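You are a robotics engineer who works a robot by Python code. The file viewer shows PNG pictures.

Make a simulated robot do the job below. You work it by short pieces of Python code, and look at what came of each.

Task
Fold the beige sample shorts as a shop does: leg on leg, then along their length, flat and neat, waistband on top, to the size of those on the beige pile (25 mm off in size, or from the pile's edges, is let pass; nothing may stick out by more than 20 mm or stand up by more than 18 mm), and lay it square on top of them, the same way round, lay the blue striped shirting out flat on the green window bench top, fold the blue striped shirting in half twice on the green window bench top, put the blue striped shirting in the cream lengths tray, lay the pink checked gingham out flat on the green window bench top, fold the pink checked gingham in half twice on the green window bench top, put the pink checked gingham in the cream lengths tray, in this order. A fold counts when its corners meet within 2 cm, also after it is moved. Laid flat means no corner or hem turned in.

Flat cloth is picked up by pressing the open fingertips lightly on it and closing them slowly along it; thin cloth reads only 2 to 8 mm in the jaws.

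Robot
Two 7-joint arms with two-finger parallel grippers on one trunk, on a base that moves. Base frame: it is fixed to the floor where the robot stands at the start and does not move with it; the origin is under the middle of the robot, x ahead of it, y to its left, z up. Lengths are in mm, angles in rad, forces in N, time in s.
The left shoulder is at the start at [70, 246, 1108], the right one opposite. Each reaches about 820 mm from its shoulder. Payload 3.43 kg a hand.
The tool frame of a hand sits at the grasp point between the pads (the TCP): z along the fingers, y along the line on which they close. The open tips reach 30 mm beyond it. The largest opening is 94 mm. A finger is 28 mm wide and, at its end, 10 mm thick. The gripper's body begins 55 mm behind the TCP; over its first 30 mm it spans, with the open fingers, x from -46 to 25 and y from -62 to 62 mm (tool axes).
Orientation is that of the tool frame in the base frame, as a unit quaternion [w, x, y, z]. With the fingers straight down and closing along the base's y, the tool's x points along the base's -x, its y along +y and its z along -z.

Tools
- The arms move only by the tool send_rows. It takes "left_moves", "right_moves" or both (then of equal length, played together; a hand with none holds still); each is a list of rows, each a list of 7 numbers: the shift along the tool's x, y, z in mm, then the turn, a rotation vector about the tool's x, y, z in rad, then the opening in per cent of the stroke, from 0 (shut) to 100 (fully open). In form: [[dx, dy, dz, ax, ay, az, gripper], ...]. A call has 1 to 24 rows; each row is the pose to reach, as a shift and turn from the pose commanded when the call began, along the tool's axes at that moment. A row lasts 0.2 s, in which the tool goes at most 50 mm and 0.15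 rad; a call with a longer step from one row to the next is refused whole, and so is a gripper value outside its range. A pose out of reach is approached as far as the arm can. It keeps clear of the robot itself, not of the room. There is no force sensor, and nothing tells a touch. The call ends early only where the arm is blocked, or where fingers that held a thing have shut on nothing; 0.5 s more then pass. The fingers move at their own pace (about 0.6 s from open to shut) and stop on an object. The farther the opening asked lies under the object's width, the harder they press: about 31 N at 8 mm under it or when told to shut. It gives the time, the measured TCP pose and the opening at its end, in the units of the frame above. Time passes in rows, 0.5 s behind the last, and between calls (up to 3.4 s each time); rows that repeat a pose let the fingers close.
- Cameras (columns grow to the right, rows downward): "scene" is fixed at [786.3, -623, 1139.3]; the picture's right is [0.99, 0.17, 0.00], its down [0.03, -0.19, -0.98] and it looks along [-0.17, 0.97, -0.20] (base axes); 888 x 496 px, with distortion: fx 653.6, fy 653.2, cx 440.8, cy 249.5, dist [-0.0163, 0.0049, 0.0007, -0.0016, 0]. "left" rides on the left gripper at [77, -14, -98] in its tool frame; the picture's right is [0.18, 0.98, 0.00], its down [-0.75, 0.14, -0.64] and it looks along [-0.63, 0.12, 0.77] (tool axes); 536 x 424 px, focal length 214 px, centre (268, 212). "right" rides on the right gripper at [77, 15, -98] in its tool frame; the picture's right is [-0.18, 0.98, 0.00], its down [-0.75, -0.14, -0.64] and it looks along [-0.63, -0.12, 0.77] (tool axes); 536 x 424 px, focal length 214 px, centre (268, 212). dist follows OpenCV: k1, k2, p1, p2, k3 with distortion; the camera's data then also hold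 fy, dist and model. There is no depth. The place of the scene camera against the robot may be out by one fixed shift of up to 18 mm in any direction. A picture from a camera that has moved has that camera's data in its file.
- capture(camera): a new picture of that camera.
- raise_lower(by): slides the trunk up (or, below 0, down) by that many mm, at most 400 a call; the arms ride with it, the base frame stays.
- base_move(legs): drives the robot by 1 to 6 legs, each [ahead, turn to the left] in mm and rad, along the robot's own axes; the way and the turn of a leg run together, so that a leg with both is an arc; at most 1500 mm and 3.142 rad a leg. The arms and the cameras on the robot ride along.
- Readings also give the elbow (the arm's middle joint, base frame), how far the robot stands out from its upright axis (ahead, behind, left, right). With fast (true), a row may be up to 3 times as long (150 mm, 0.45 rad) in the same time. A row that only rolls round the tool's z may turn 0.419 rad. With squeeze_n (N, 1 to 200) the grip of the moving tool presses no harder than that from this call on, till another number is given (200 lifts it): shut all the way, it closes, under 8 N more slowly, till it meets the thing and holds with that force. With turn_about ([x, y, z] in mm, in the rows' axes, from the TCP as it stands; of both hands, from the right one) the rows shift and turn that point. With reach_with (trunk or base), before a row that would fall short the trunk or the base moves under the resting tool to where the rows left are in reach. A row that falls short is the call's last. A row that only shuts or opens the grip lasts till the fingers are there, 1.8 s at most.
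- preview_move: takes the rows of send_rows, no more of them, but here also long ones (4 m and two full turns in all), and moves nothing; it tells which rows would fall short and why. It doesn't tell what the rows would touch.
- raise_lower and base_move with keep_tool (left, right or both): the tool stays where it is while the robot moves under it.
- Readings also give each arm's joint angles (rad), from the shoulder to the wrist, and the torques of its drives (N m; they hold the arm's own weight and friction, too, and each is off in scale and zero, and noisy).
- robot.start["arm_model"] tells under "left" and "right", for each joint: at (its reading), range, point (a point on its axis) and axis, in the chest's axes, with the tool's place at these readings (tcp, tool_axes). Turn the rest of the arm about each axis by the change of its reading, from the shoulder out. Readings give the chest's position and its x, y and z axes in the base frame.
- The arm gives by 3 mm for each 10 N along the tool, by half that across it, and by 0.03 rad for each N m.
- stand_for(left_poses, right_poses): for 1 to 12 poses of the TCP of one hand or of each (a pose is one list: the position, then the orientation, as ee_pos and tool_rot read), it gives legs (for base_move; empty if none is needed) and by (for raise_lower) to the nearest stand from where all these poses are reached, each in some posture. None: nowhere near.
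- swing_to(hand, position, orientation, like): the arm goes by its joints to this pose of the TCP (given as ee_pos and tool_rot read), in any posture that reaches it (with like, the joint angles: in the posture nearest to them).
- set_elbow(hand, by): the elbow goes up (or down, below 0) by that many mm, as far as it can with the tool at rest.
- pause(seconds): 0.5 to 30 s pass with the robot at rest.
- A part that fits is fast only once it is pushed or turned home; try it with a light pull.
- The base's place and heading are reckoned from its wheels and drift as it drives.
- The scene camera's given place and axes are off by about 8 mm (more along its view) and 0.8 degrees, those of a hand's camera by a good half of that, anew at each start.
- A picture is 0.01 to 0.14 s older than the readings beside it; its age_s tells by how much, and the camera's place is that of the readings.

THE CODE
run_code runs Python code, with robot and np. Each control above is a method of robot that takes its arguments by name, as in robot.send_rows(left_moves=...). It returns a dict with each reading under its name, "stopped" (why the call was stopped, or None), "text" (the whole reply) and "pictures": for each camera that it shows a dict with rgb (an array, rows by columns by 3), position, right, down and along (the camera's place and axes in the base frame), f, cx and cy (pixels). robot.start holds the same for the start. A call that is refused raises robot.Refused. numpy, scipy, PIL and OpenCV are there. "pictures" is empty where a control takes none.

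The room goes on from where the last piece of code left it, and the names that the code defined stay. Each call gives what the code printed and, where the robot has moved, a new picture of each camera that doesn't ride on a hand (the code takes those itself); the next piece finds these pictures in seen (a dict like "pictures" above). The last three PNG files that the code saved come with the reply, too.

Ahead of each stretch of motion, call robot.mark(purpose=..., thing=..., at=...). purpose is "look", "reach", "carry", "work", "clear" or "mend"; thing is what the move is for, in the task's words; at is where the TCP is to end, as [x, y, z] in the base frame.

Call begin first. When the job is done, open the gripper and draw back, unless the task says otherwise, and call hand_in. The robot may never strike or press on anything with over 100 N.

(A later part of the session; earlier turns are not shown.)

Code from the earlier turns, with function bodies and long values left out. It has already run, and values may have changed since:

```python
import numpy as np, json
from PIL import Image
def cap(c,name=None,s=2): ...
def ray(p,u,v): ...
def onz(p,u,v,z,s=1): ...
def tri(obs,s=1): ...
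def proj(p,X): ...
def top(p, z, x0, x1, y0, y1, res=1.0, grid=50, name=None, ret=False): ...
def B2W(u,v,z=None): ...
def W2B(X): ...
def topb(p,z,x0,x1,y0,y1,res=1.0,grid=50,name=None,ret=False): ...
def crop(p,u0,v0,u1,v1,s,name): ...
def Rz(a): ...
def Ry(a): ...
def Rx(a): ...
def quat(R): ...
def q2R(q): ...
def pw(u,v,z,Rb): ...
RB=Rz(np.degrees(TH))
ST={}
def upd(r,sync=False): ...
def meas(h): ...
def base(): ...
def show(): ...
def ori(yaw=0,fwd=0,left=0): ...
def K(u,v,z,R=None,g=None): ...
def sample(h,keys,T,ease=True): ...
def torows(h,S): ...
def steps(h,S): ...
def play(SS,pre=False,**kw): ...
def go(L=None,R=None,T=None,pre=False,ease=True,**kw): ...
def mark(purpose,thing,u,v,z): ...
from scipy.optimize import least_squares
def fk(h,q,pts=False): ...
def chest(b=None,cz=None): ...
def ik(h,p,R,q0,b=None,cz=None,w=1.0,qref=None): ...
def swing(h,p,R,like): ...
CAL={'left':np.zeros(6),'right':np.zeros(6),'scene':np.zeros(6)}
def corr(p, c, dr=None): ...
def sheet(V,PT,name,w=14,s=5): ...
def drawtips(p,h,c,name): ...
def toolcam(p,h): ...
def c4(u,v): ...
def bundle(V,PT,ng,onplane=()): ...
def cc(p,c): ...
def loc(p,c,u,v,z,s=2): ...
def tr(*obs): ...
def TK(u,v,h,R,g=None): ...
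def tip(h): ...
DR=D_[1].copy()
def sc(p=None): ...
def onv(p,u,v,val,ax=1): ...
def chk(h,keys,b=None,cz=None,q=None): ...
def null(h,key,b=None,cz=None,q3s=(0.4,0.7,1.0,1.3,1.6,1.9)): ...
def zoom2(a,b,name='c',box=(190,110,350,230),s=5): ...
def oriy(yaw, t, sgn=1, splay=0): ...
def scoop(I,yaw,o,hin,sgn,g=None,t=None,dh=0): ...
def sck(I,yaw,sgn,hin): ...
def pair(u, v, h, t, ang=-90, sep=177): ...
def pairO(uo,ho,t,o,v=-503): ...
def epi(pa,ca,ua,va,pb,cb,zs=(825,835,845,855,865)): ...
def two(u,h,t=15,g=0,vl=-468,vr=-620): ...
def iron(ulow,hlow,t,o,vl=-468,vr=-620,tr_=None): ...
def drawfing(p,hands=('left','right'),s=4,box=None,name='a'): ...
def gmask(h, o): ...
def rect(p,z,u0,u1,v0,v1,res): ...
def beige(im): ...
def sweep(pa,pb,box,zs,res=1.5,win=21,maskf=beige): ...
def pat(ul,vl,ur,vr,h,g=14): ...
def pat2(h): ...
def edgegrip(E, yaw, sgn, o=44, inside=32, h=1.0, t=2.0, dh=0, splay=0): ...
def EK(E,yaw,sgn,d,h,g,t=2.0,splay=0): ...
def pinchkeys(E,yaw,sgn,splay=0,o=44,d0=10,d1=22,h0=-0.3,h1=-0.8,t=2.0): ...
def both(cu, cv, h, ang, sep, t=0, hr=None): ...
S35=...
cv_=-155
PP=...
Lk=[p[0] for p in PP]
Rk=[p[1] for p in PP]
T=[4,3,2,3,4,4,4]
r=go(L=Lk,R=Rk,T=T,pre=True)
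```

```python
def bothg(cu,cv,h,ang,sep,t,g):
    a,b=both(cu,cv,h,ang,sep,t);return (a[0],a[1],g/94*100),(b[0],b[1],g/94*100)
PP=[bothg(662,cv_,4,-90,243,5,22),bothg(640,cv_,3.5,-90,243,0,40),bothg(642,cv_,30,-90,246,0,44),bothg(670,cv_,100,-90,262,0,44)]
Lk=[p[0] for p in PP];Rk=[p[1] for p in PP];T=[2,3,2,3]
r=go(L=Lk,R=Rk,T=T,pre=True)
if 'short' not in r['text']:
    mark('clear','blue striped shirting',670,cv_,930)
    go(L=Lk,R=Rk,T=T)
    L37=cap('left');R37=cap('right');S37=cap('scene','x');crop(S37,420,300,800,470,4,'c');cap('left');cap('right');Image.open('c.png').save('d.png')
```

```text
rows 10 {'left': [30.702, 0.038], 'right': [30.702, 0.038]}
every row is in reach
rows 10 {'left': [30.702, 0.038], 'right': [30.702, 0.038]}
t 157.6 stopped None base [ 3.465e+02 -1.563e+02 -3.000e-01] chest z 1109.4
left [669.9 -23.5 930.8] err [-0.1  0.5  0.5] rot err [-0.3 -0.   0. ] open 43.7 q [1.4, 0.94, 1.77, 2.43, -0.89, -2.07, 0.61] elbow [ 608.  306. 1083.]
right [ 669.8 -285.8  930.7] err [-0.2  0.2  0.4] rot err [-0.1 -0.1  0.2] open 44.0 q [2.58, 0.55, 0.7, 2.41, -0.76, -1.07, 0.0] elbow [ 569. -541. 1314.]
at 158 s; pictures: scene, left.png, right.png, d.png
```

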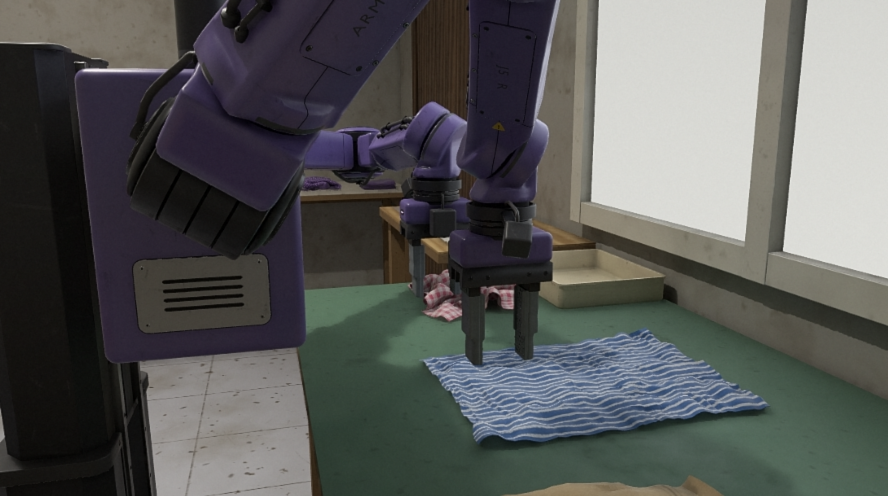

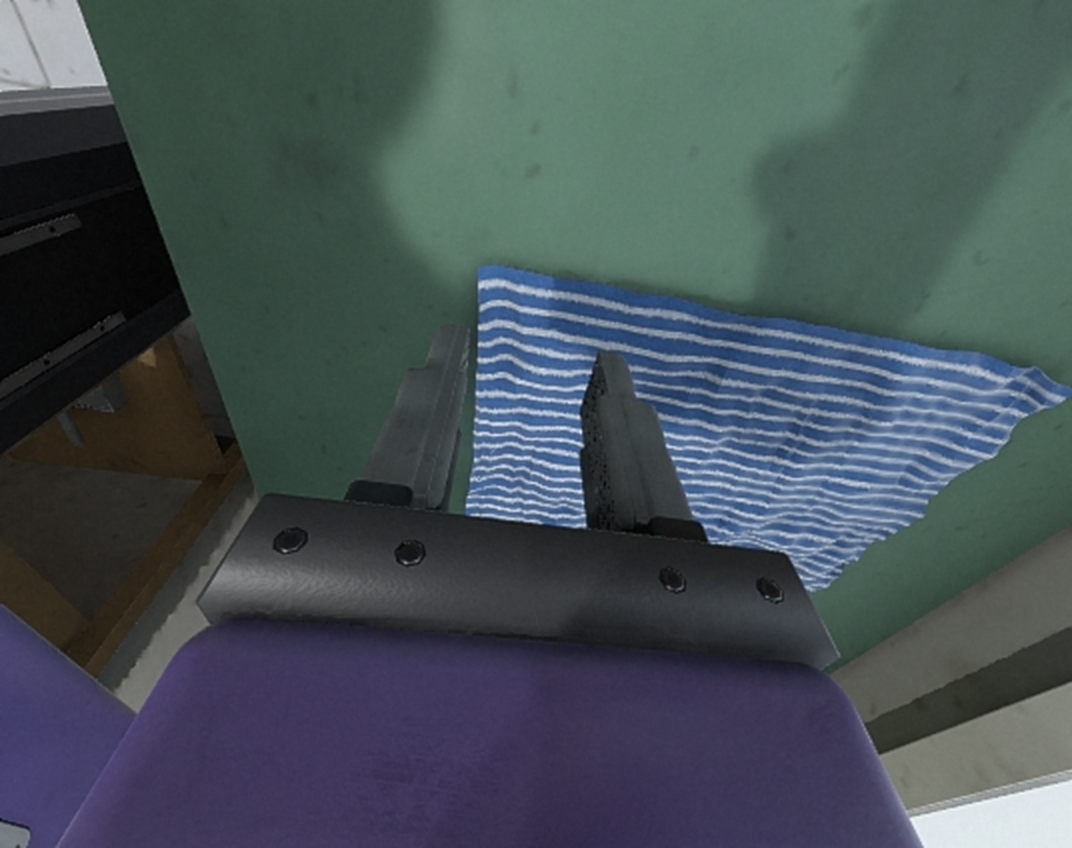

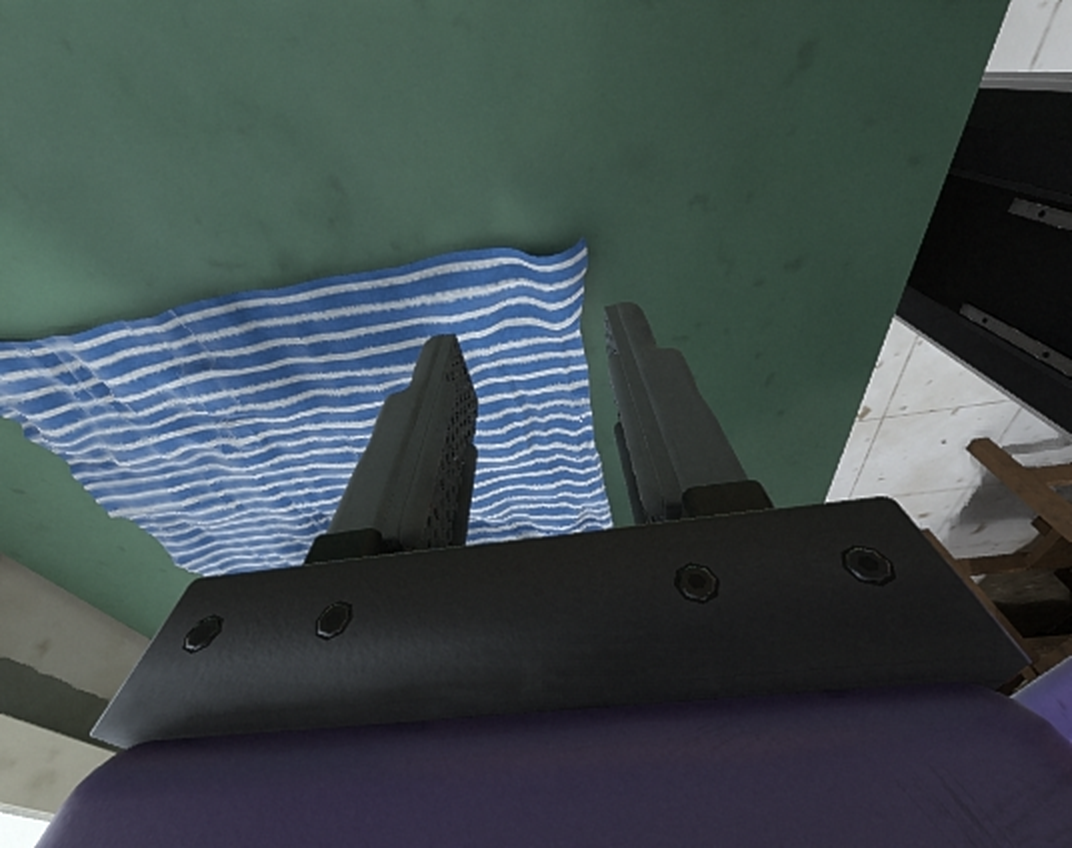

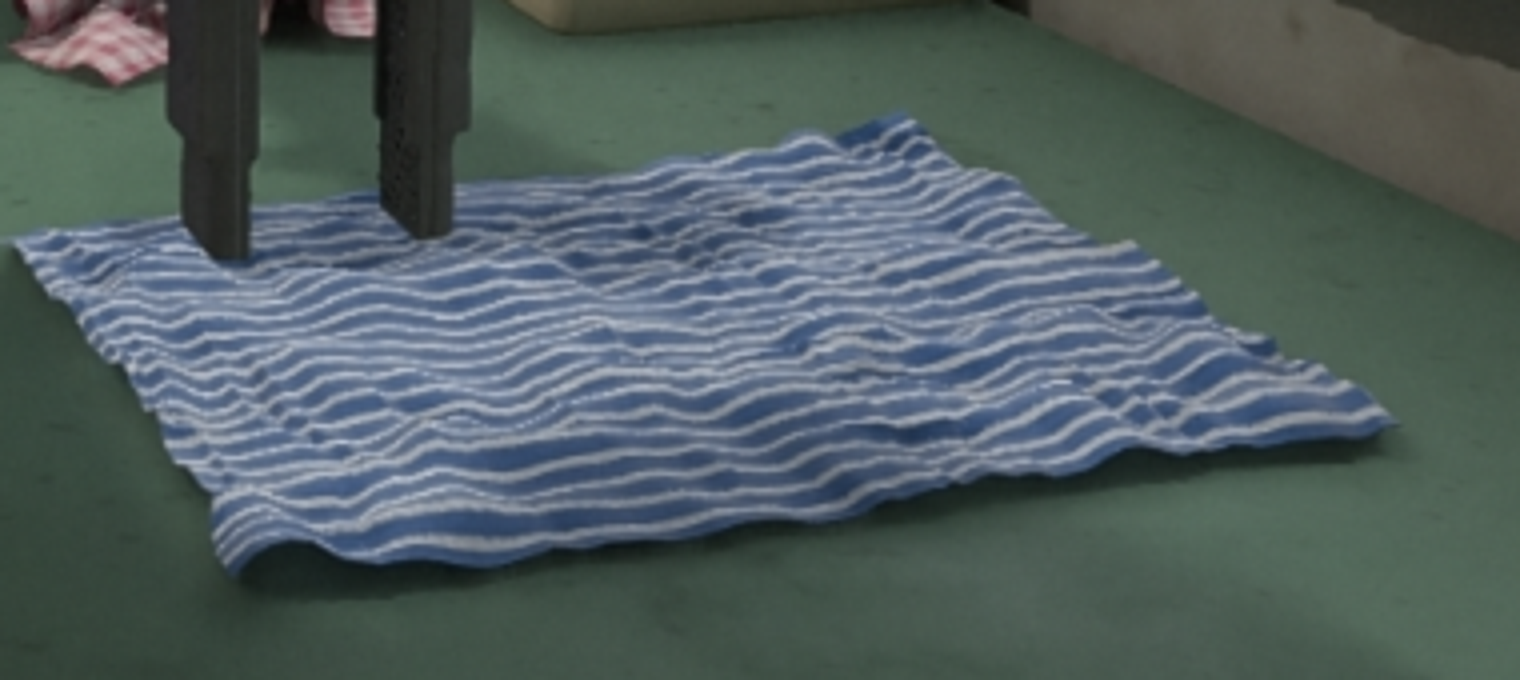

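```python
def fitDR(S,obs,known=()):
    # obs: (hand picture, name, u,v (2x), scene u,v (1x)); known: (X world, scene u,v)
    global DR
    D0=DR.copy()
    def f(x):
        global DR
        DR=x;q=sc(S);r=[]
        for p,c,u,v,su,sv in obs:
            o1,d1=ray(cc(p,c),(u+.5)/2-.5,(v+.5)/2-.5);o2,d2=ray(q,su,sv);n=np.cross(d1,d2);r.append((o1-o2)@n/np.linalg.norm(n))
        for X,su,sv in known: r+=list(proj(q,X)[0][0]-[su,sv])
        c=B2W(750,-150,0);dd=(Rz(x[2])@c+np.r_[x[:2],0])-(Rz(D0[2])@c+np.r_[D0[:2],0])
        return np.r_[r,dd[:2]/10,(x[2]-D0[2])/0.7]
    s=least_squares(f,D0);DR=s.x;print('DR',DR.round(2),s.fun.round(1))
def fcorner(h,x,sg,dy=0):
    P,R=meas(h);return RB@(P+R@np.array([x,sg*(ST[h+'_opening']/2+dy),29.5]))
# right hand: camera side (+x) faces the scene camera; +y is toward the robot
kn=[(fcorner('right',13.6,1),420+251/4-.4,300+259/4-.4),(fcorner('right',13.6,-1),420+417/4-.4,300+239/4-.4)]
print([proj(sc(S37),k[0])[0].round(1) for k in kn],[k[1:] for k in kn])
fitDR(S37,[(L37,'left',479,266,422.6,360.2),(R37,'right',585,238,478,443.6)],kn)
Sc=sc(S37)
def tr2(p,c,u,v,su,sv): 
    X,res=tri([(cc(p,c),u,v),(Sc,su*2+.5,sv*2+.5)],2);return W2B(X).round(1),res
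print('NL',tr2(L37,'left',479,266,422.6,360.2),'NR',tr2(R37,'right',585,238,478,443.6),'FL',tr2(L37,'left',1073,391,646,328))
for z in(802,808,814):print(z,'FR',W2B(onz(Sc,769,405.3,z)).round(1),'FL',W2B(onz(Sc,646,328,z)).round(1))
topb(Sc,806,600,1060,-340,40,0.6,50,'a')
```

```text
[array([[475.2, 361. ]]), array([[516.5, 356.9]])] [(482.35, 364.35), (523.85, 359.35)]
DR [10.98  4.91 -1.27] [-0.4 -0.5  0.3 -0.6  0.6  0.3  1.  -0.7 -1. ]
NL (array([642.6, -26.9, 803.5]), [0.2, 0.2]) NR (array([ 646. , -290.9,  811. ]), [0.3, 0.3]) FL (array([994.2, -26.9, 823.9]), [1.6, 1.6])
802 FR [1015.5 -270.7  802. ] FL [1027.2   28.5  802. ]
808 FR [1005.8 -281.5  808. ] FL [1017.3   12.3  808. ]
814 FR [ 996.1 -292.4  814. ] FL [1007.4   -3.9  814. ]
at 158 s; pictures: a.png
```

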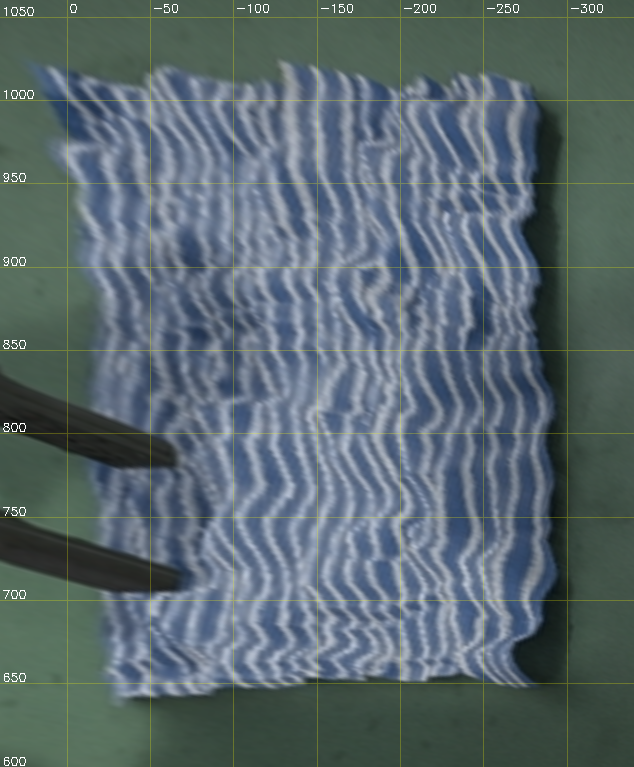

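```python
def hk(u,v,h,yaw,g,fwd=0,lf=0): return TK(u,v,h,ori(yaw,fwd,lf),g)
Lk=[hk(880,-36,85,-90,20),hk(972,-42,40,-90,14),hk(974,-42,0,-90,14),hk(974,-42,-0.5,-90,14),hk(980,-40,55,-90,44)]
Rk=[hk(880,-280,85,90,20),hk(972,-277,40,90,14),hk(974,-277,0,90,14),hk(974,-277,-0.5,90,14),hk(980,-280,55,90,44)]
T=[6,3,3,1,3]
r=go(L=Lk,R=Rk,T=T,pre=True)
if 'short' not in r['text']:
    mark('work','blue striped shirting',974,-160,830)
    go(L=Lk,R=Rk,T=T)
    r=robot.pause(seconds=1.5);upd(r)
    L38=cap('left');R38=cap('right')
```

```text
rows 16 {'left': [40.815, 0.0], 'right': [40.76, 0.0]}
every row is in reach
rows 16 {'left': [40.815, 0.0], 'right': [40.76, 0.0]}
t 161.4 stopped None base [ 3.465e+02 -1.563e+02 -3.000e-01] chest z 1109.2
left [980.  -39.6 885.5] err [0.  0.4 0.2] rot err [-0.1 -0.1 -0.1] open 44.3 q [1.34, 0.28, 1.92, 0.98, -1.22, -2.05, -0.23] elbow [ 697.  140. 1052.]
right [ 980.5 -280.1  885.7] err [ 0.5 -0.1  0.4] rot err [-0.3  0.1 -0.1] open 44.3 q [1.86, 0.16, 0.83, 0.96, -0.49, -1.46, -0.58] elbow [ 697. -430. 1172.]
at 163 s; pictures: scene, left.png, right.png
```

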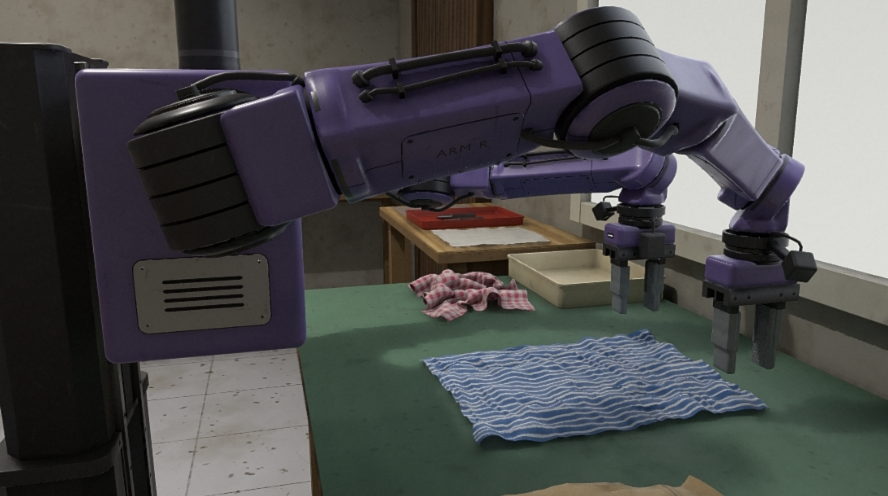

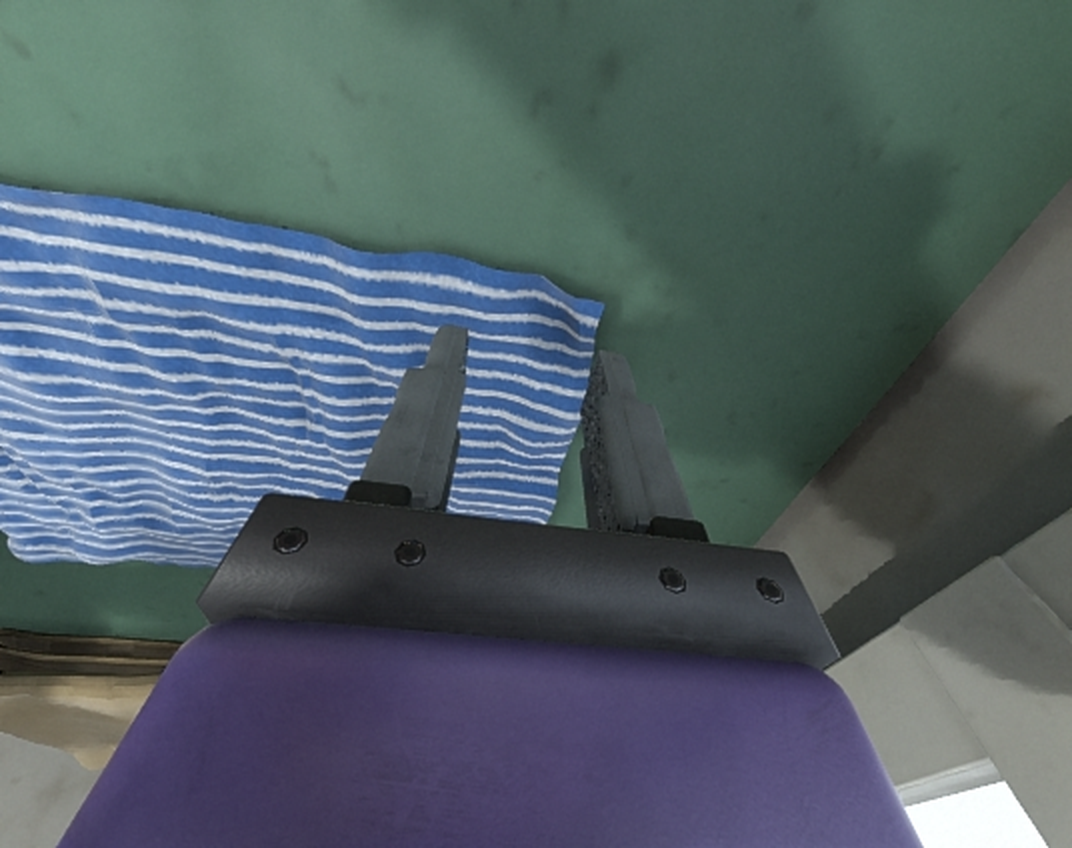

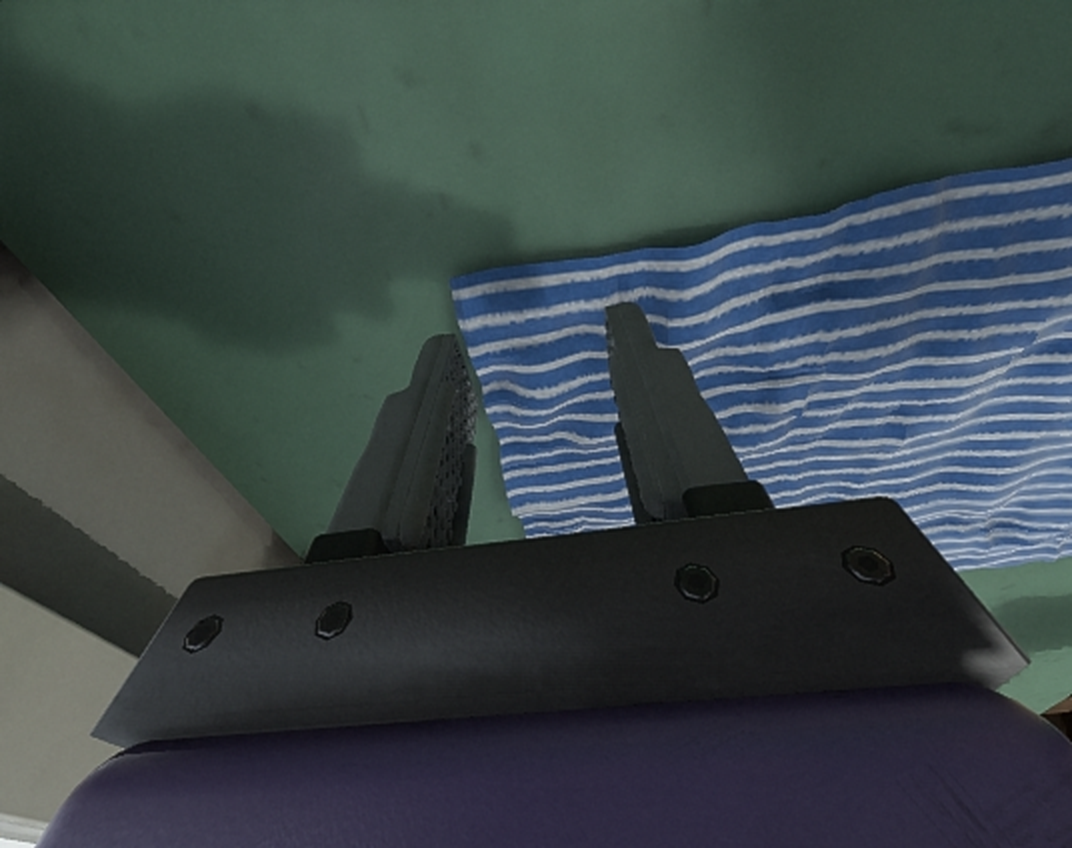

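```python
S38=seen['scene'];Sc=sc(S38)
FL,_=tr2(L38,'left',604,302,646.3,328.5);FR,_2=tr2(R38,'right',451,279,769,406.5);print(FL,_,FR,_2)
print(loc(L38,'left',590,375,FL[2]-3),loc(R38,'right',468,355,FR[2]))
EL=(FL[0]+1,FL[1]-17);ER=(FR[0]+1,FR[1]+17)
def pinchkeys(E,yaw,sgn,splay=0,o=44,d0=10,d1=23,h0=-0.3,h1=-0.8,t=2.0,hs=32):
    return [EK(E,yaw,sgn,d0,hs,o,t,splay),EK(E,yaw,sgn,d0,8,o,t,splay),EK(E,yaw,sgn,d0,h0,o,t,splay),EK(E,yaw,sgn,d0+1.5,h0,o,t,splay),EK(E,yaw,sgn,d1-1.5,h1,3,t,splay),EK(E,yaw,sgn,d1,h1+.5,0,t,splay)]
Lk=pinchkeys(EL,90,-1);Rk=pinchkeys(ER,90,1);T=[2,2,2,1,6,1]
r=go(L=Lk,R=Rk,T=T,ease=False,pre=True)
if 'short' not in r['text'] and abs(FL[0]-997)<10 and abs(FR[0]-997)<10:
    mark('reach','blue striped shirting',975,-160,830)
    go(L=Lk,R=Rk,T=T,ease=False)
    L39=cap('left');R39=cap('right');zoom2(L39,R39)
```

```text
[1002.9  -21.1  820.7] [5.1, 5.1] [1007.3 -288.8  808.1] [5.8, 5.8]
[1012.2  -61.1  817.7] [1014.6 -259.   808.1]
rows 14 {'left': [13.756, 0.017], 'right': [15.584, 0.017]}
every row is in reach
at 163 s; pictures: scene
```

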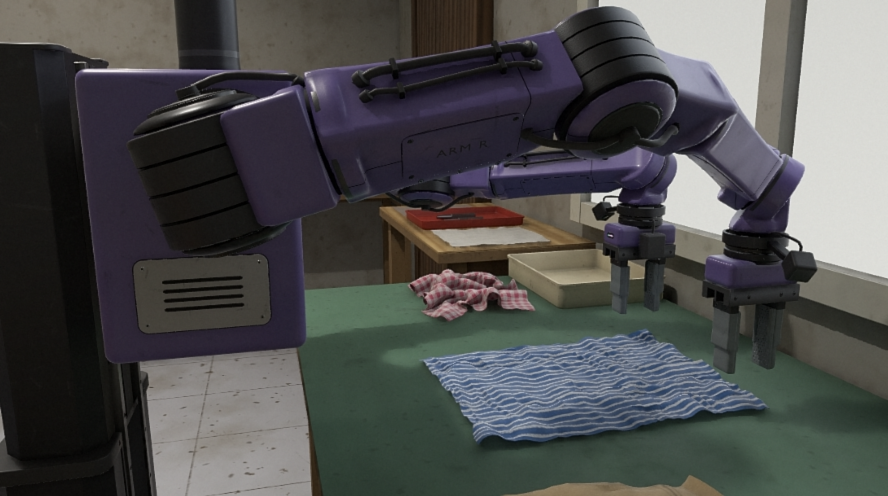

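```python
drawfing(Sc,('left','right'),5,(590,280,800,420))
for z in(803,810,817,824):print(z,loc(L38,'left',604,302,z),loc(R38,'right',451,279,z),'| L37',loc(L37,'left',1073,391,z))
```

```text
803 [1012.   -31.2  803. ] [1012.9 -291.   803. ] | L37 [1031.5  -36.4  803. ]
810 [1010.3  -28.3  810. ] [1011.  -293.4  810. ] | L37 [1020.1  -33.4  810. ]
817 [1008.6  -25.4  817. ] [1009.2 -295.8  817. ] | L37 [1008.6  -30.4  817. ]
824 [1006.9  -22.5  824. ] [1007.4 -298.1  824. ] | L37 [997.1 -27.4 824. ]
at 163 s; pictures: a.png
```

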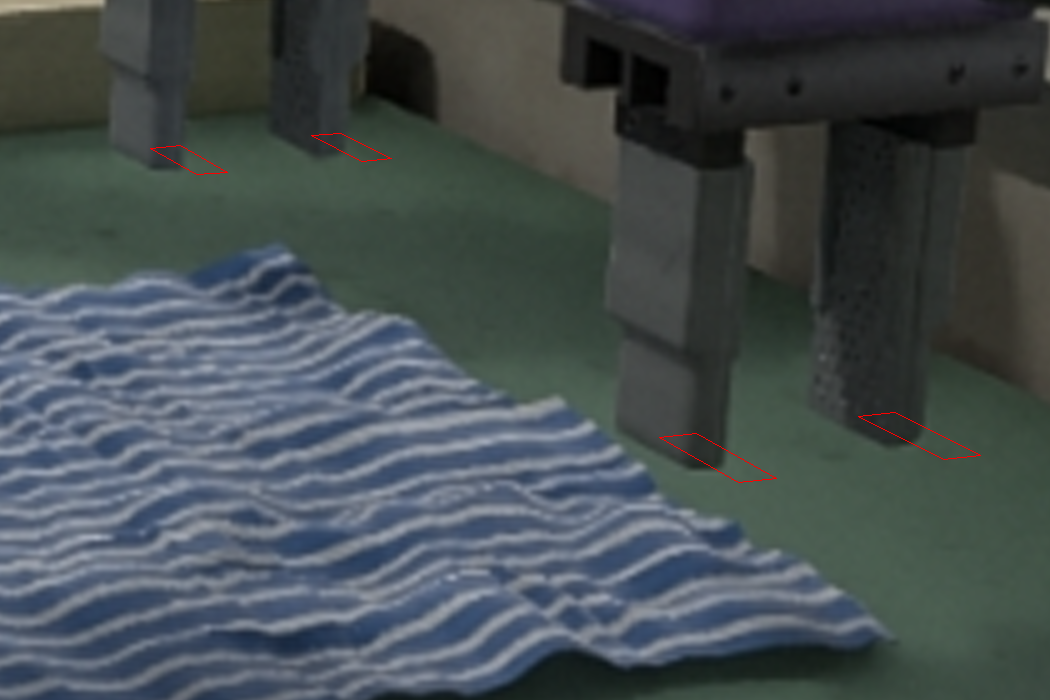

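```python
def s5(x,y,ox=590,oy=280,s=5): return (ox+(x+.5)/s-.5,oy+(y+.5)/s-.5)
kn2=[(fcorner('right',13.6,1),)+s5(722,466),(fcorner('right',13.6,-1),)+s5(886,446),(fcorner('left',-13.6,-1),)+s5(184,168),(fcorner('left',-13.6,1),)+s5(316,155)]
obs=[(L37,'left',479,266,422.6,360.2),(R37,'right',585,238,478,443.6),(L38,'left',604,302,646.3,328.5),(R38,'right',451,279,769,406.5)]
c0=CAL['scene'].copy()
def f(x):
    CAL['scene']=x;q=sc(S38);r=[]
    for p,c,u,v,su,sv in obs:
        o1,d1=ray(cc(p,c),(u+.5)/2-.5,(v+.5)/2-.5);o2,d2=ray(q,su,sv);n=np.cross(d1,d2);r.append((o1-o2)@n/np.linalg.norm(n))
    for X,su,sv in kn+kn2: r+=list(proj(q,X)[0][0]-[su,sv])
    return np.r_[r,(x-c0)/[10,6,20,.6,.8,.6]]
s=least_squares(f,c0);CAL['scene']=s.x;print(s.x.round(2),s.fun.round(1))
Sc=sc(S38)
NL,_=tr2(L37,'left',479,266,422.6,360.2);NR,_=tr2(R37,'right',585,238,478,443.6)
FL,_=tr2(L38,'left',604,302,646.3,328.5);FR,_2=tr2(R38,'right',451,279,769,406.5);print(NL,NR,FL,_,FR,_2)
```

```text
[ -7.36  -6.89 -26.8   -0.2    0.55   0.62] [-1.2 -0.2 -0.  -0.9  0.7 -0.3 -0.7  0.4  0.4 -0.6 -0.4 -0.4  1.7  0.4
  1.2  0.7 -1.  -0.9 -1.2 -0.1  1.   0.6]
[643.  -26.6 804.2] [ 645.6 -289.8  807.5] [1008.2  -24.7  818.7] [0.0, 0.0] [1012.6 -292.2  805.5] [0.5, 0.5]
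at 163 s; pictures: none, as the robot has not moved
```

```python
EL=(1010,-42);ER=(1013,-275)
Lk=pinchkeys(EL,90,-1,t=1.5,hs=36);Rk=pinchkeys(ER,90,1,t=1.5,hs=36);T=[2,2,2,1,6,1]
r=go(L=Lk,R=Rk,T=T,ease=False,pre=True)
if 'short' not in r['text']:
    mark('reach','blue striped shirting',988,-160,830)
    go(L=Lk,R=Rk,T=T,ease=False)
    L39=cap('left');R39=cap('right');zoom2(L39,R39)
```

```text
rows 14 {'left': [14.119, 0.013], 'right': [15.428, 0.013]}
every row is in reach
rows 14 {'left': [14.119, 0.013], 'right': [15.428, 0.013]}
t 166.1 stopped None base [ 3.465e+02 -1.563e+02 -3.000e-01] chest z 1108.7
left [988.3 -41.6 831.2] err [0.5 0.4 1.2] rot err [ 0.1 -0.1 -0.1] open 2.4 q [1.28, 0.19, 1.9, 0.8, -1.32, -1.93, -0.38] elbow [ 697.  115. 1036.]
right [ 990.9 -275.2  831.6] err [ 0.2 -0.2  1.6] rot err [ 0.1 -0.4 -0.2] open 2.2 q [1.7, 0.08, 0.81, 0.76, -0.47, -1.44, -0.67] elbow [ 704. -406. 1127.]
at 166 s; pictures: scene, left.png, right.png, c.png
```

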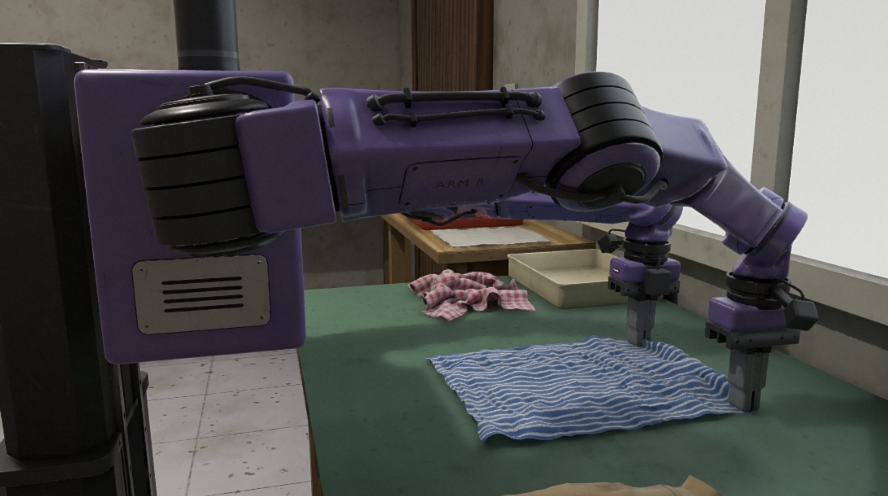

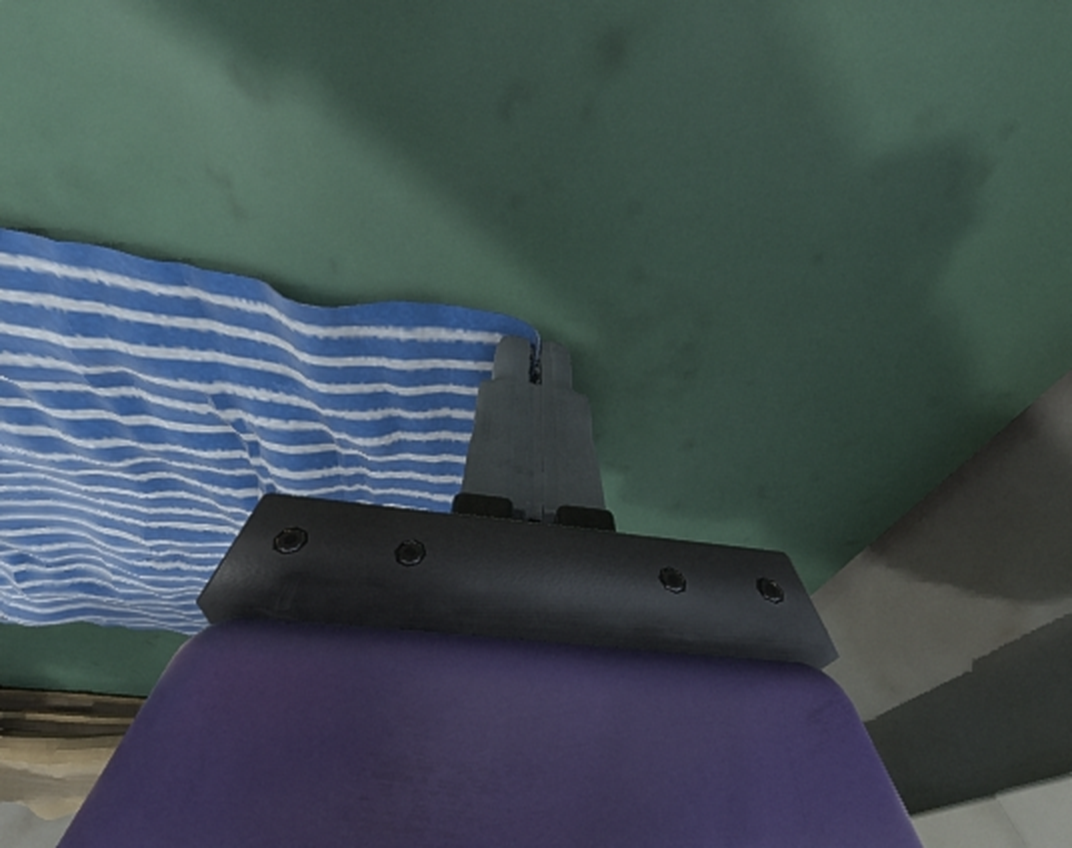

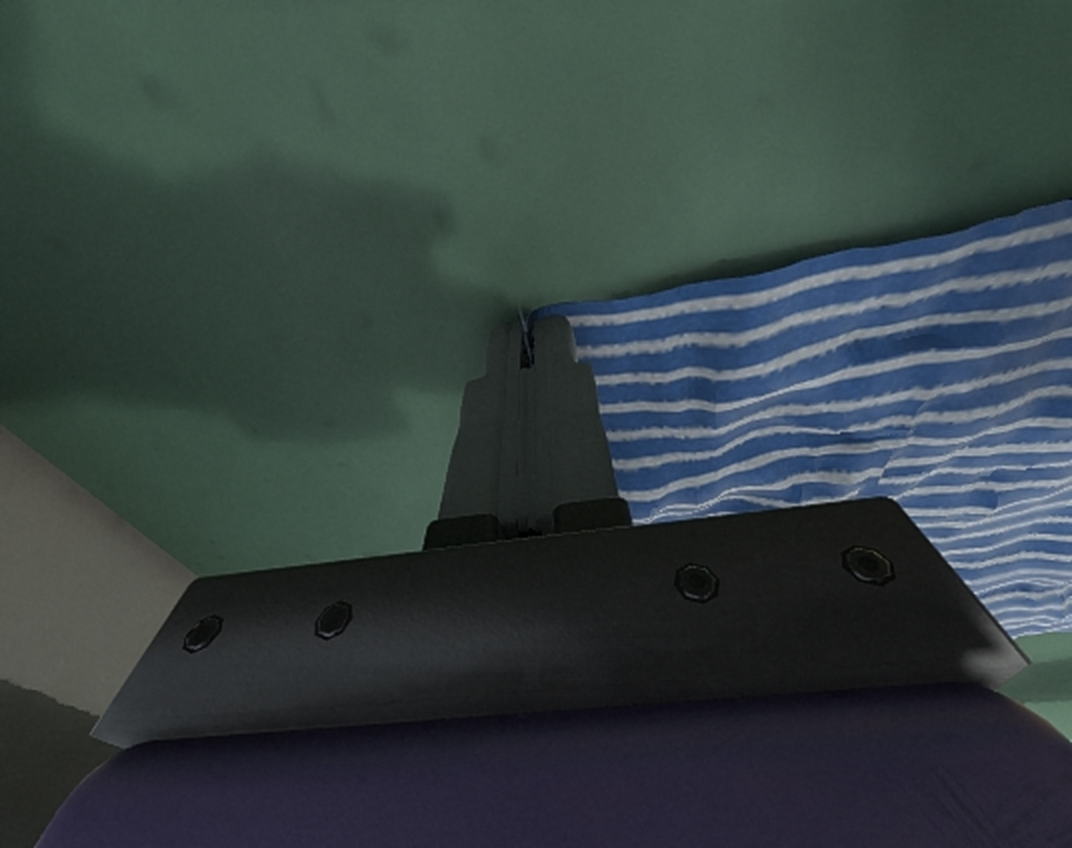

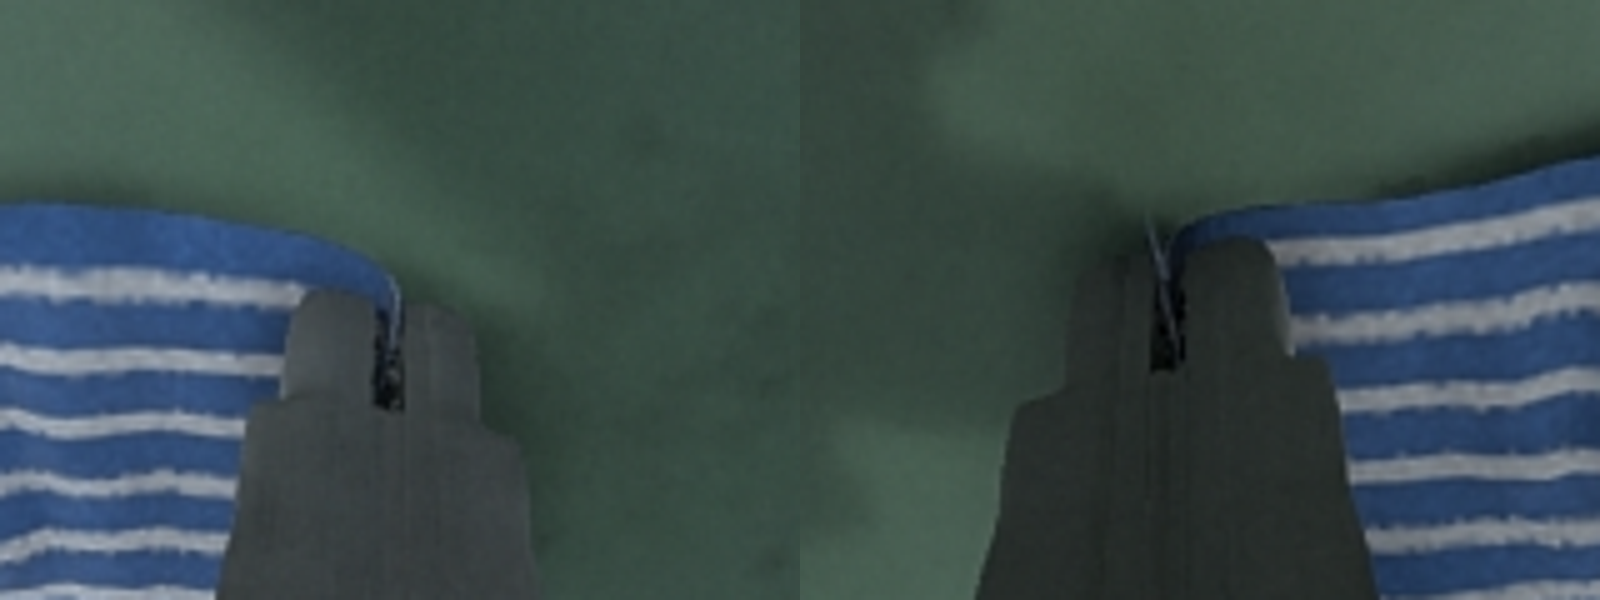

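```python
def lr(u,h,t,vl=-42,vr=-275,du=2.5,g=None): return TK(u,vl,h,ori(-90,t),g),TK(u+du,vr,h,ori(90,t),g)
PP=[lr(977,45,0),lr(925,112,4),lr(835,142,8),lr(745,105,8),lr(700,45,8)]
Lk=[p[0] for p in PP];Rk=[p[1] for p in PP];T=[3,3,3,3,3]
r=go(L=Lk,R=Rk,T=T,pre=True)
if 'short' not in r['text']:
    mark('work','blue striped shirting',675,-160,835)
    go(L=Lk,R=Rk,T=T)
    L40=cap('left');R40=cap('right');zoom2(L40,R40)
```

```text
rows 15 {'left': [35.234, 0.028], 'right': [35.234, 0.028]}
every row is in reach
rows 15 {'left': [35.234, 0.028], 'right': [35.234, 0.028]}
t 169.6 stopped None base [ 3.465e+02 -1.563e+02 -3.000e-01] chest z 1109.9
left [696.1 -42.1 875.6] err [ 0.3 -0.1  0.6] rot err [ 0.1 -0.1  0. ] open 2.4 q [1.23, 0.86, 1.72, 2.38, -1.28, -2.01, 0.59] elbow [ 617.  289. 1044.]
right [ 698.3 -275.1  875.1] err [-0.1 -0.1  0.1] rot err [-0.1  0.1  0. ] open 2.2 q [2.46, 0.37, 0.63, 2.37, -1.16, -0.81, 0.2] elbow [ 606. -494. 1309.]
at 170 s; pictures: scene, left.png, right.png, c.png
```

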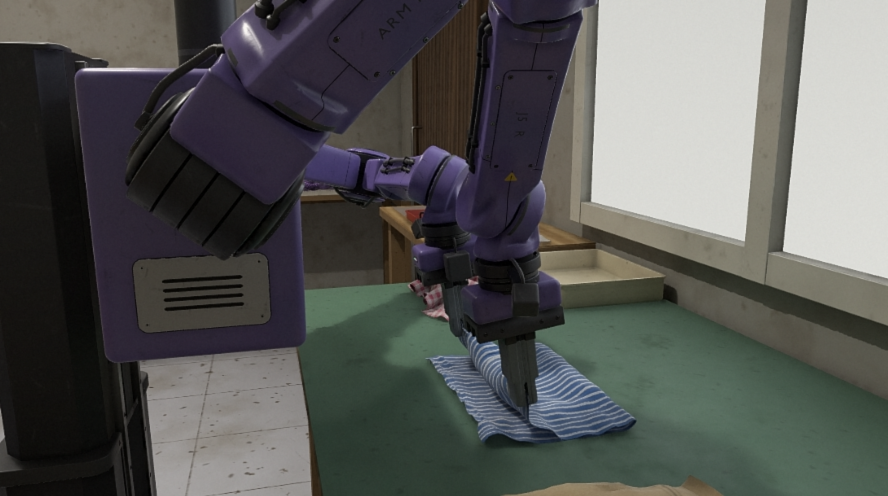

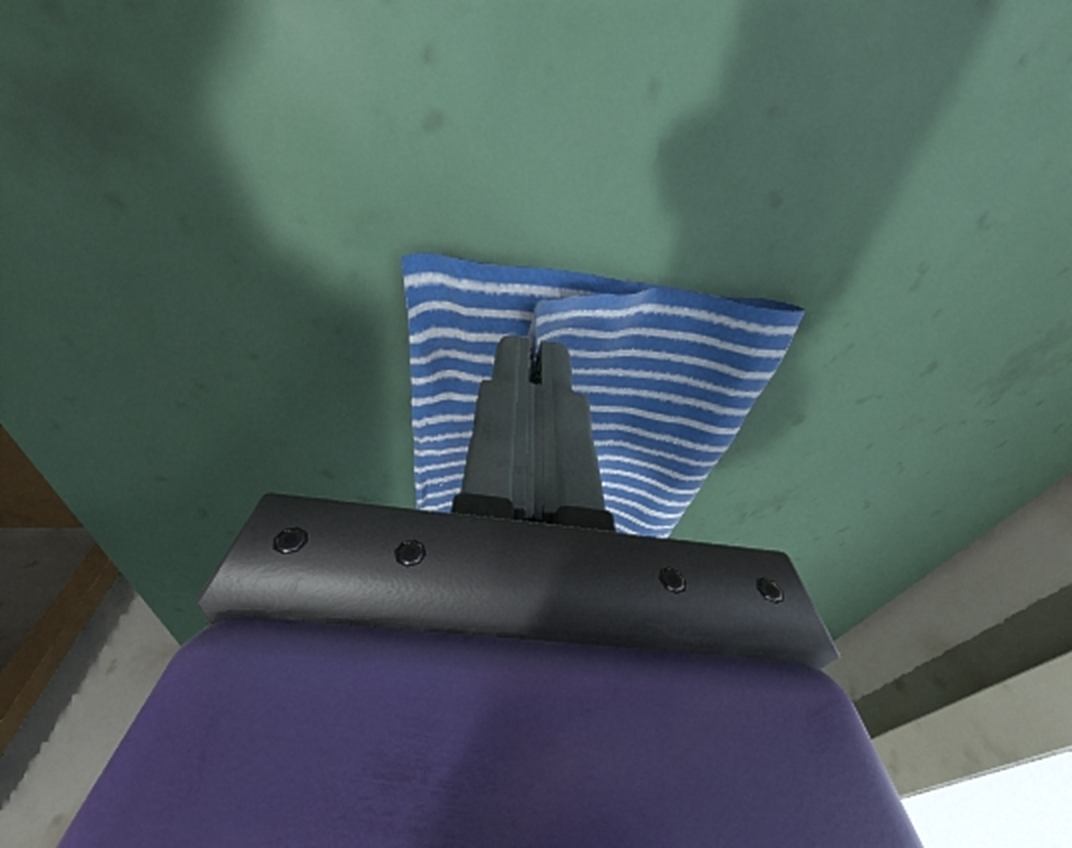

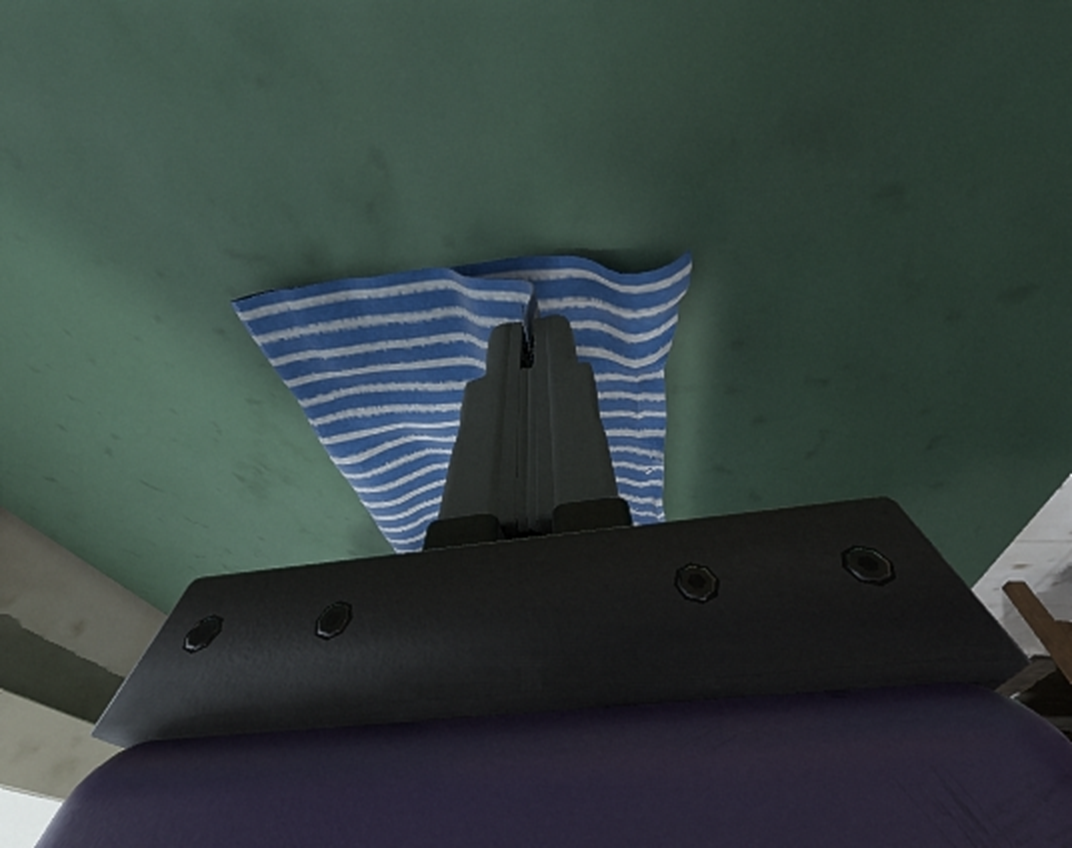

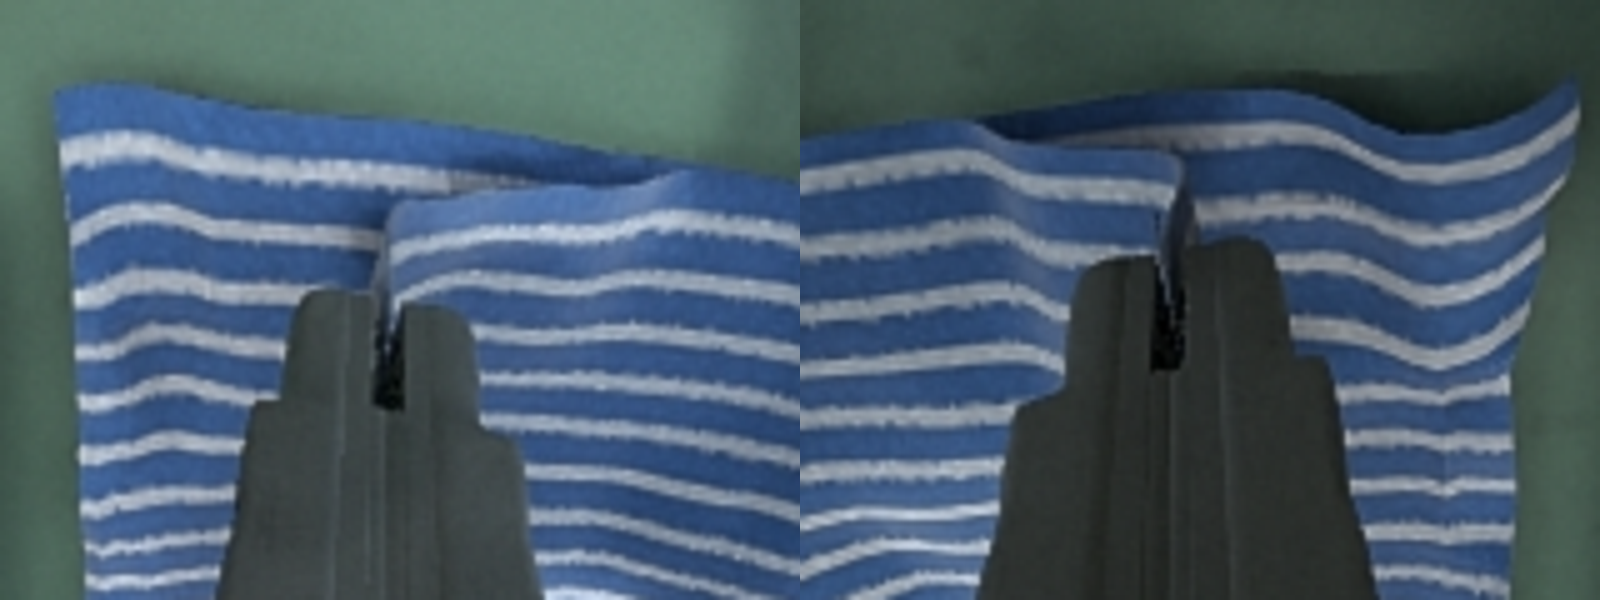

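```python
print('NL',loc(L40,'left',403,256,804),'NR',loc(R40,'right',690,254,807),'fold',loc(L40,'left',804,312,808),loc(R40,'right',232,300,808))
crop(seen['scene'],420,300,660,460,6,'a')
zoom2(L40,R40,'b',(240,130,296,200),13)
```

```text
NL [653.4 -22.7 804. ] NR [ 652.2 -286.8  807. ] fold [833.  -22.4 808. ] [ 835.1 -293.2  808. ]
at 170 s; pictures: a.png, b.png
```

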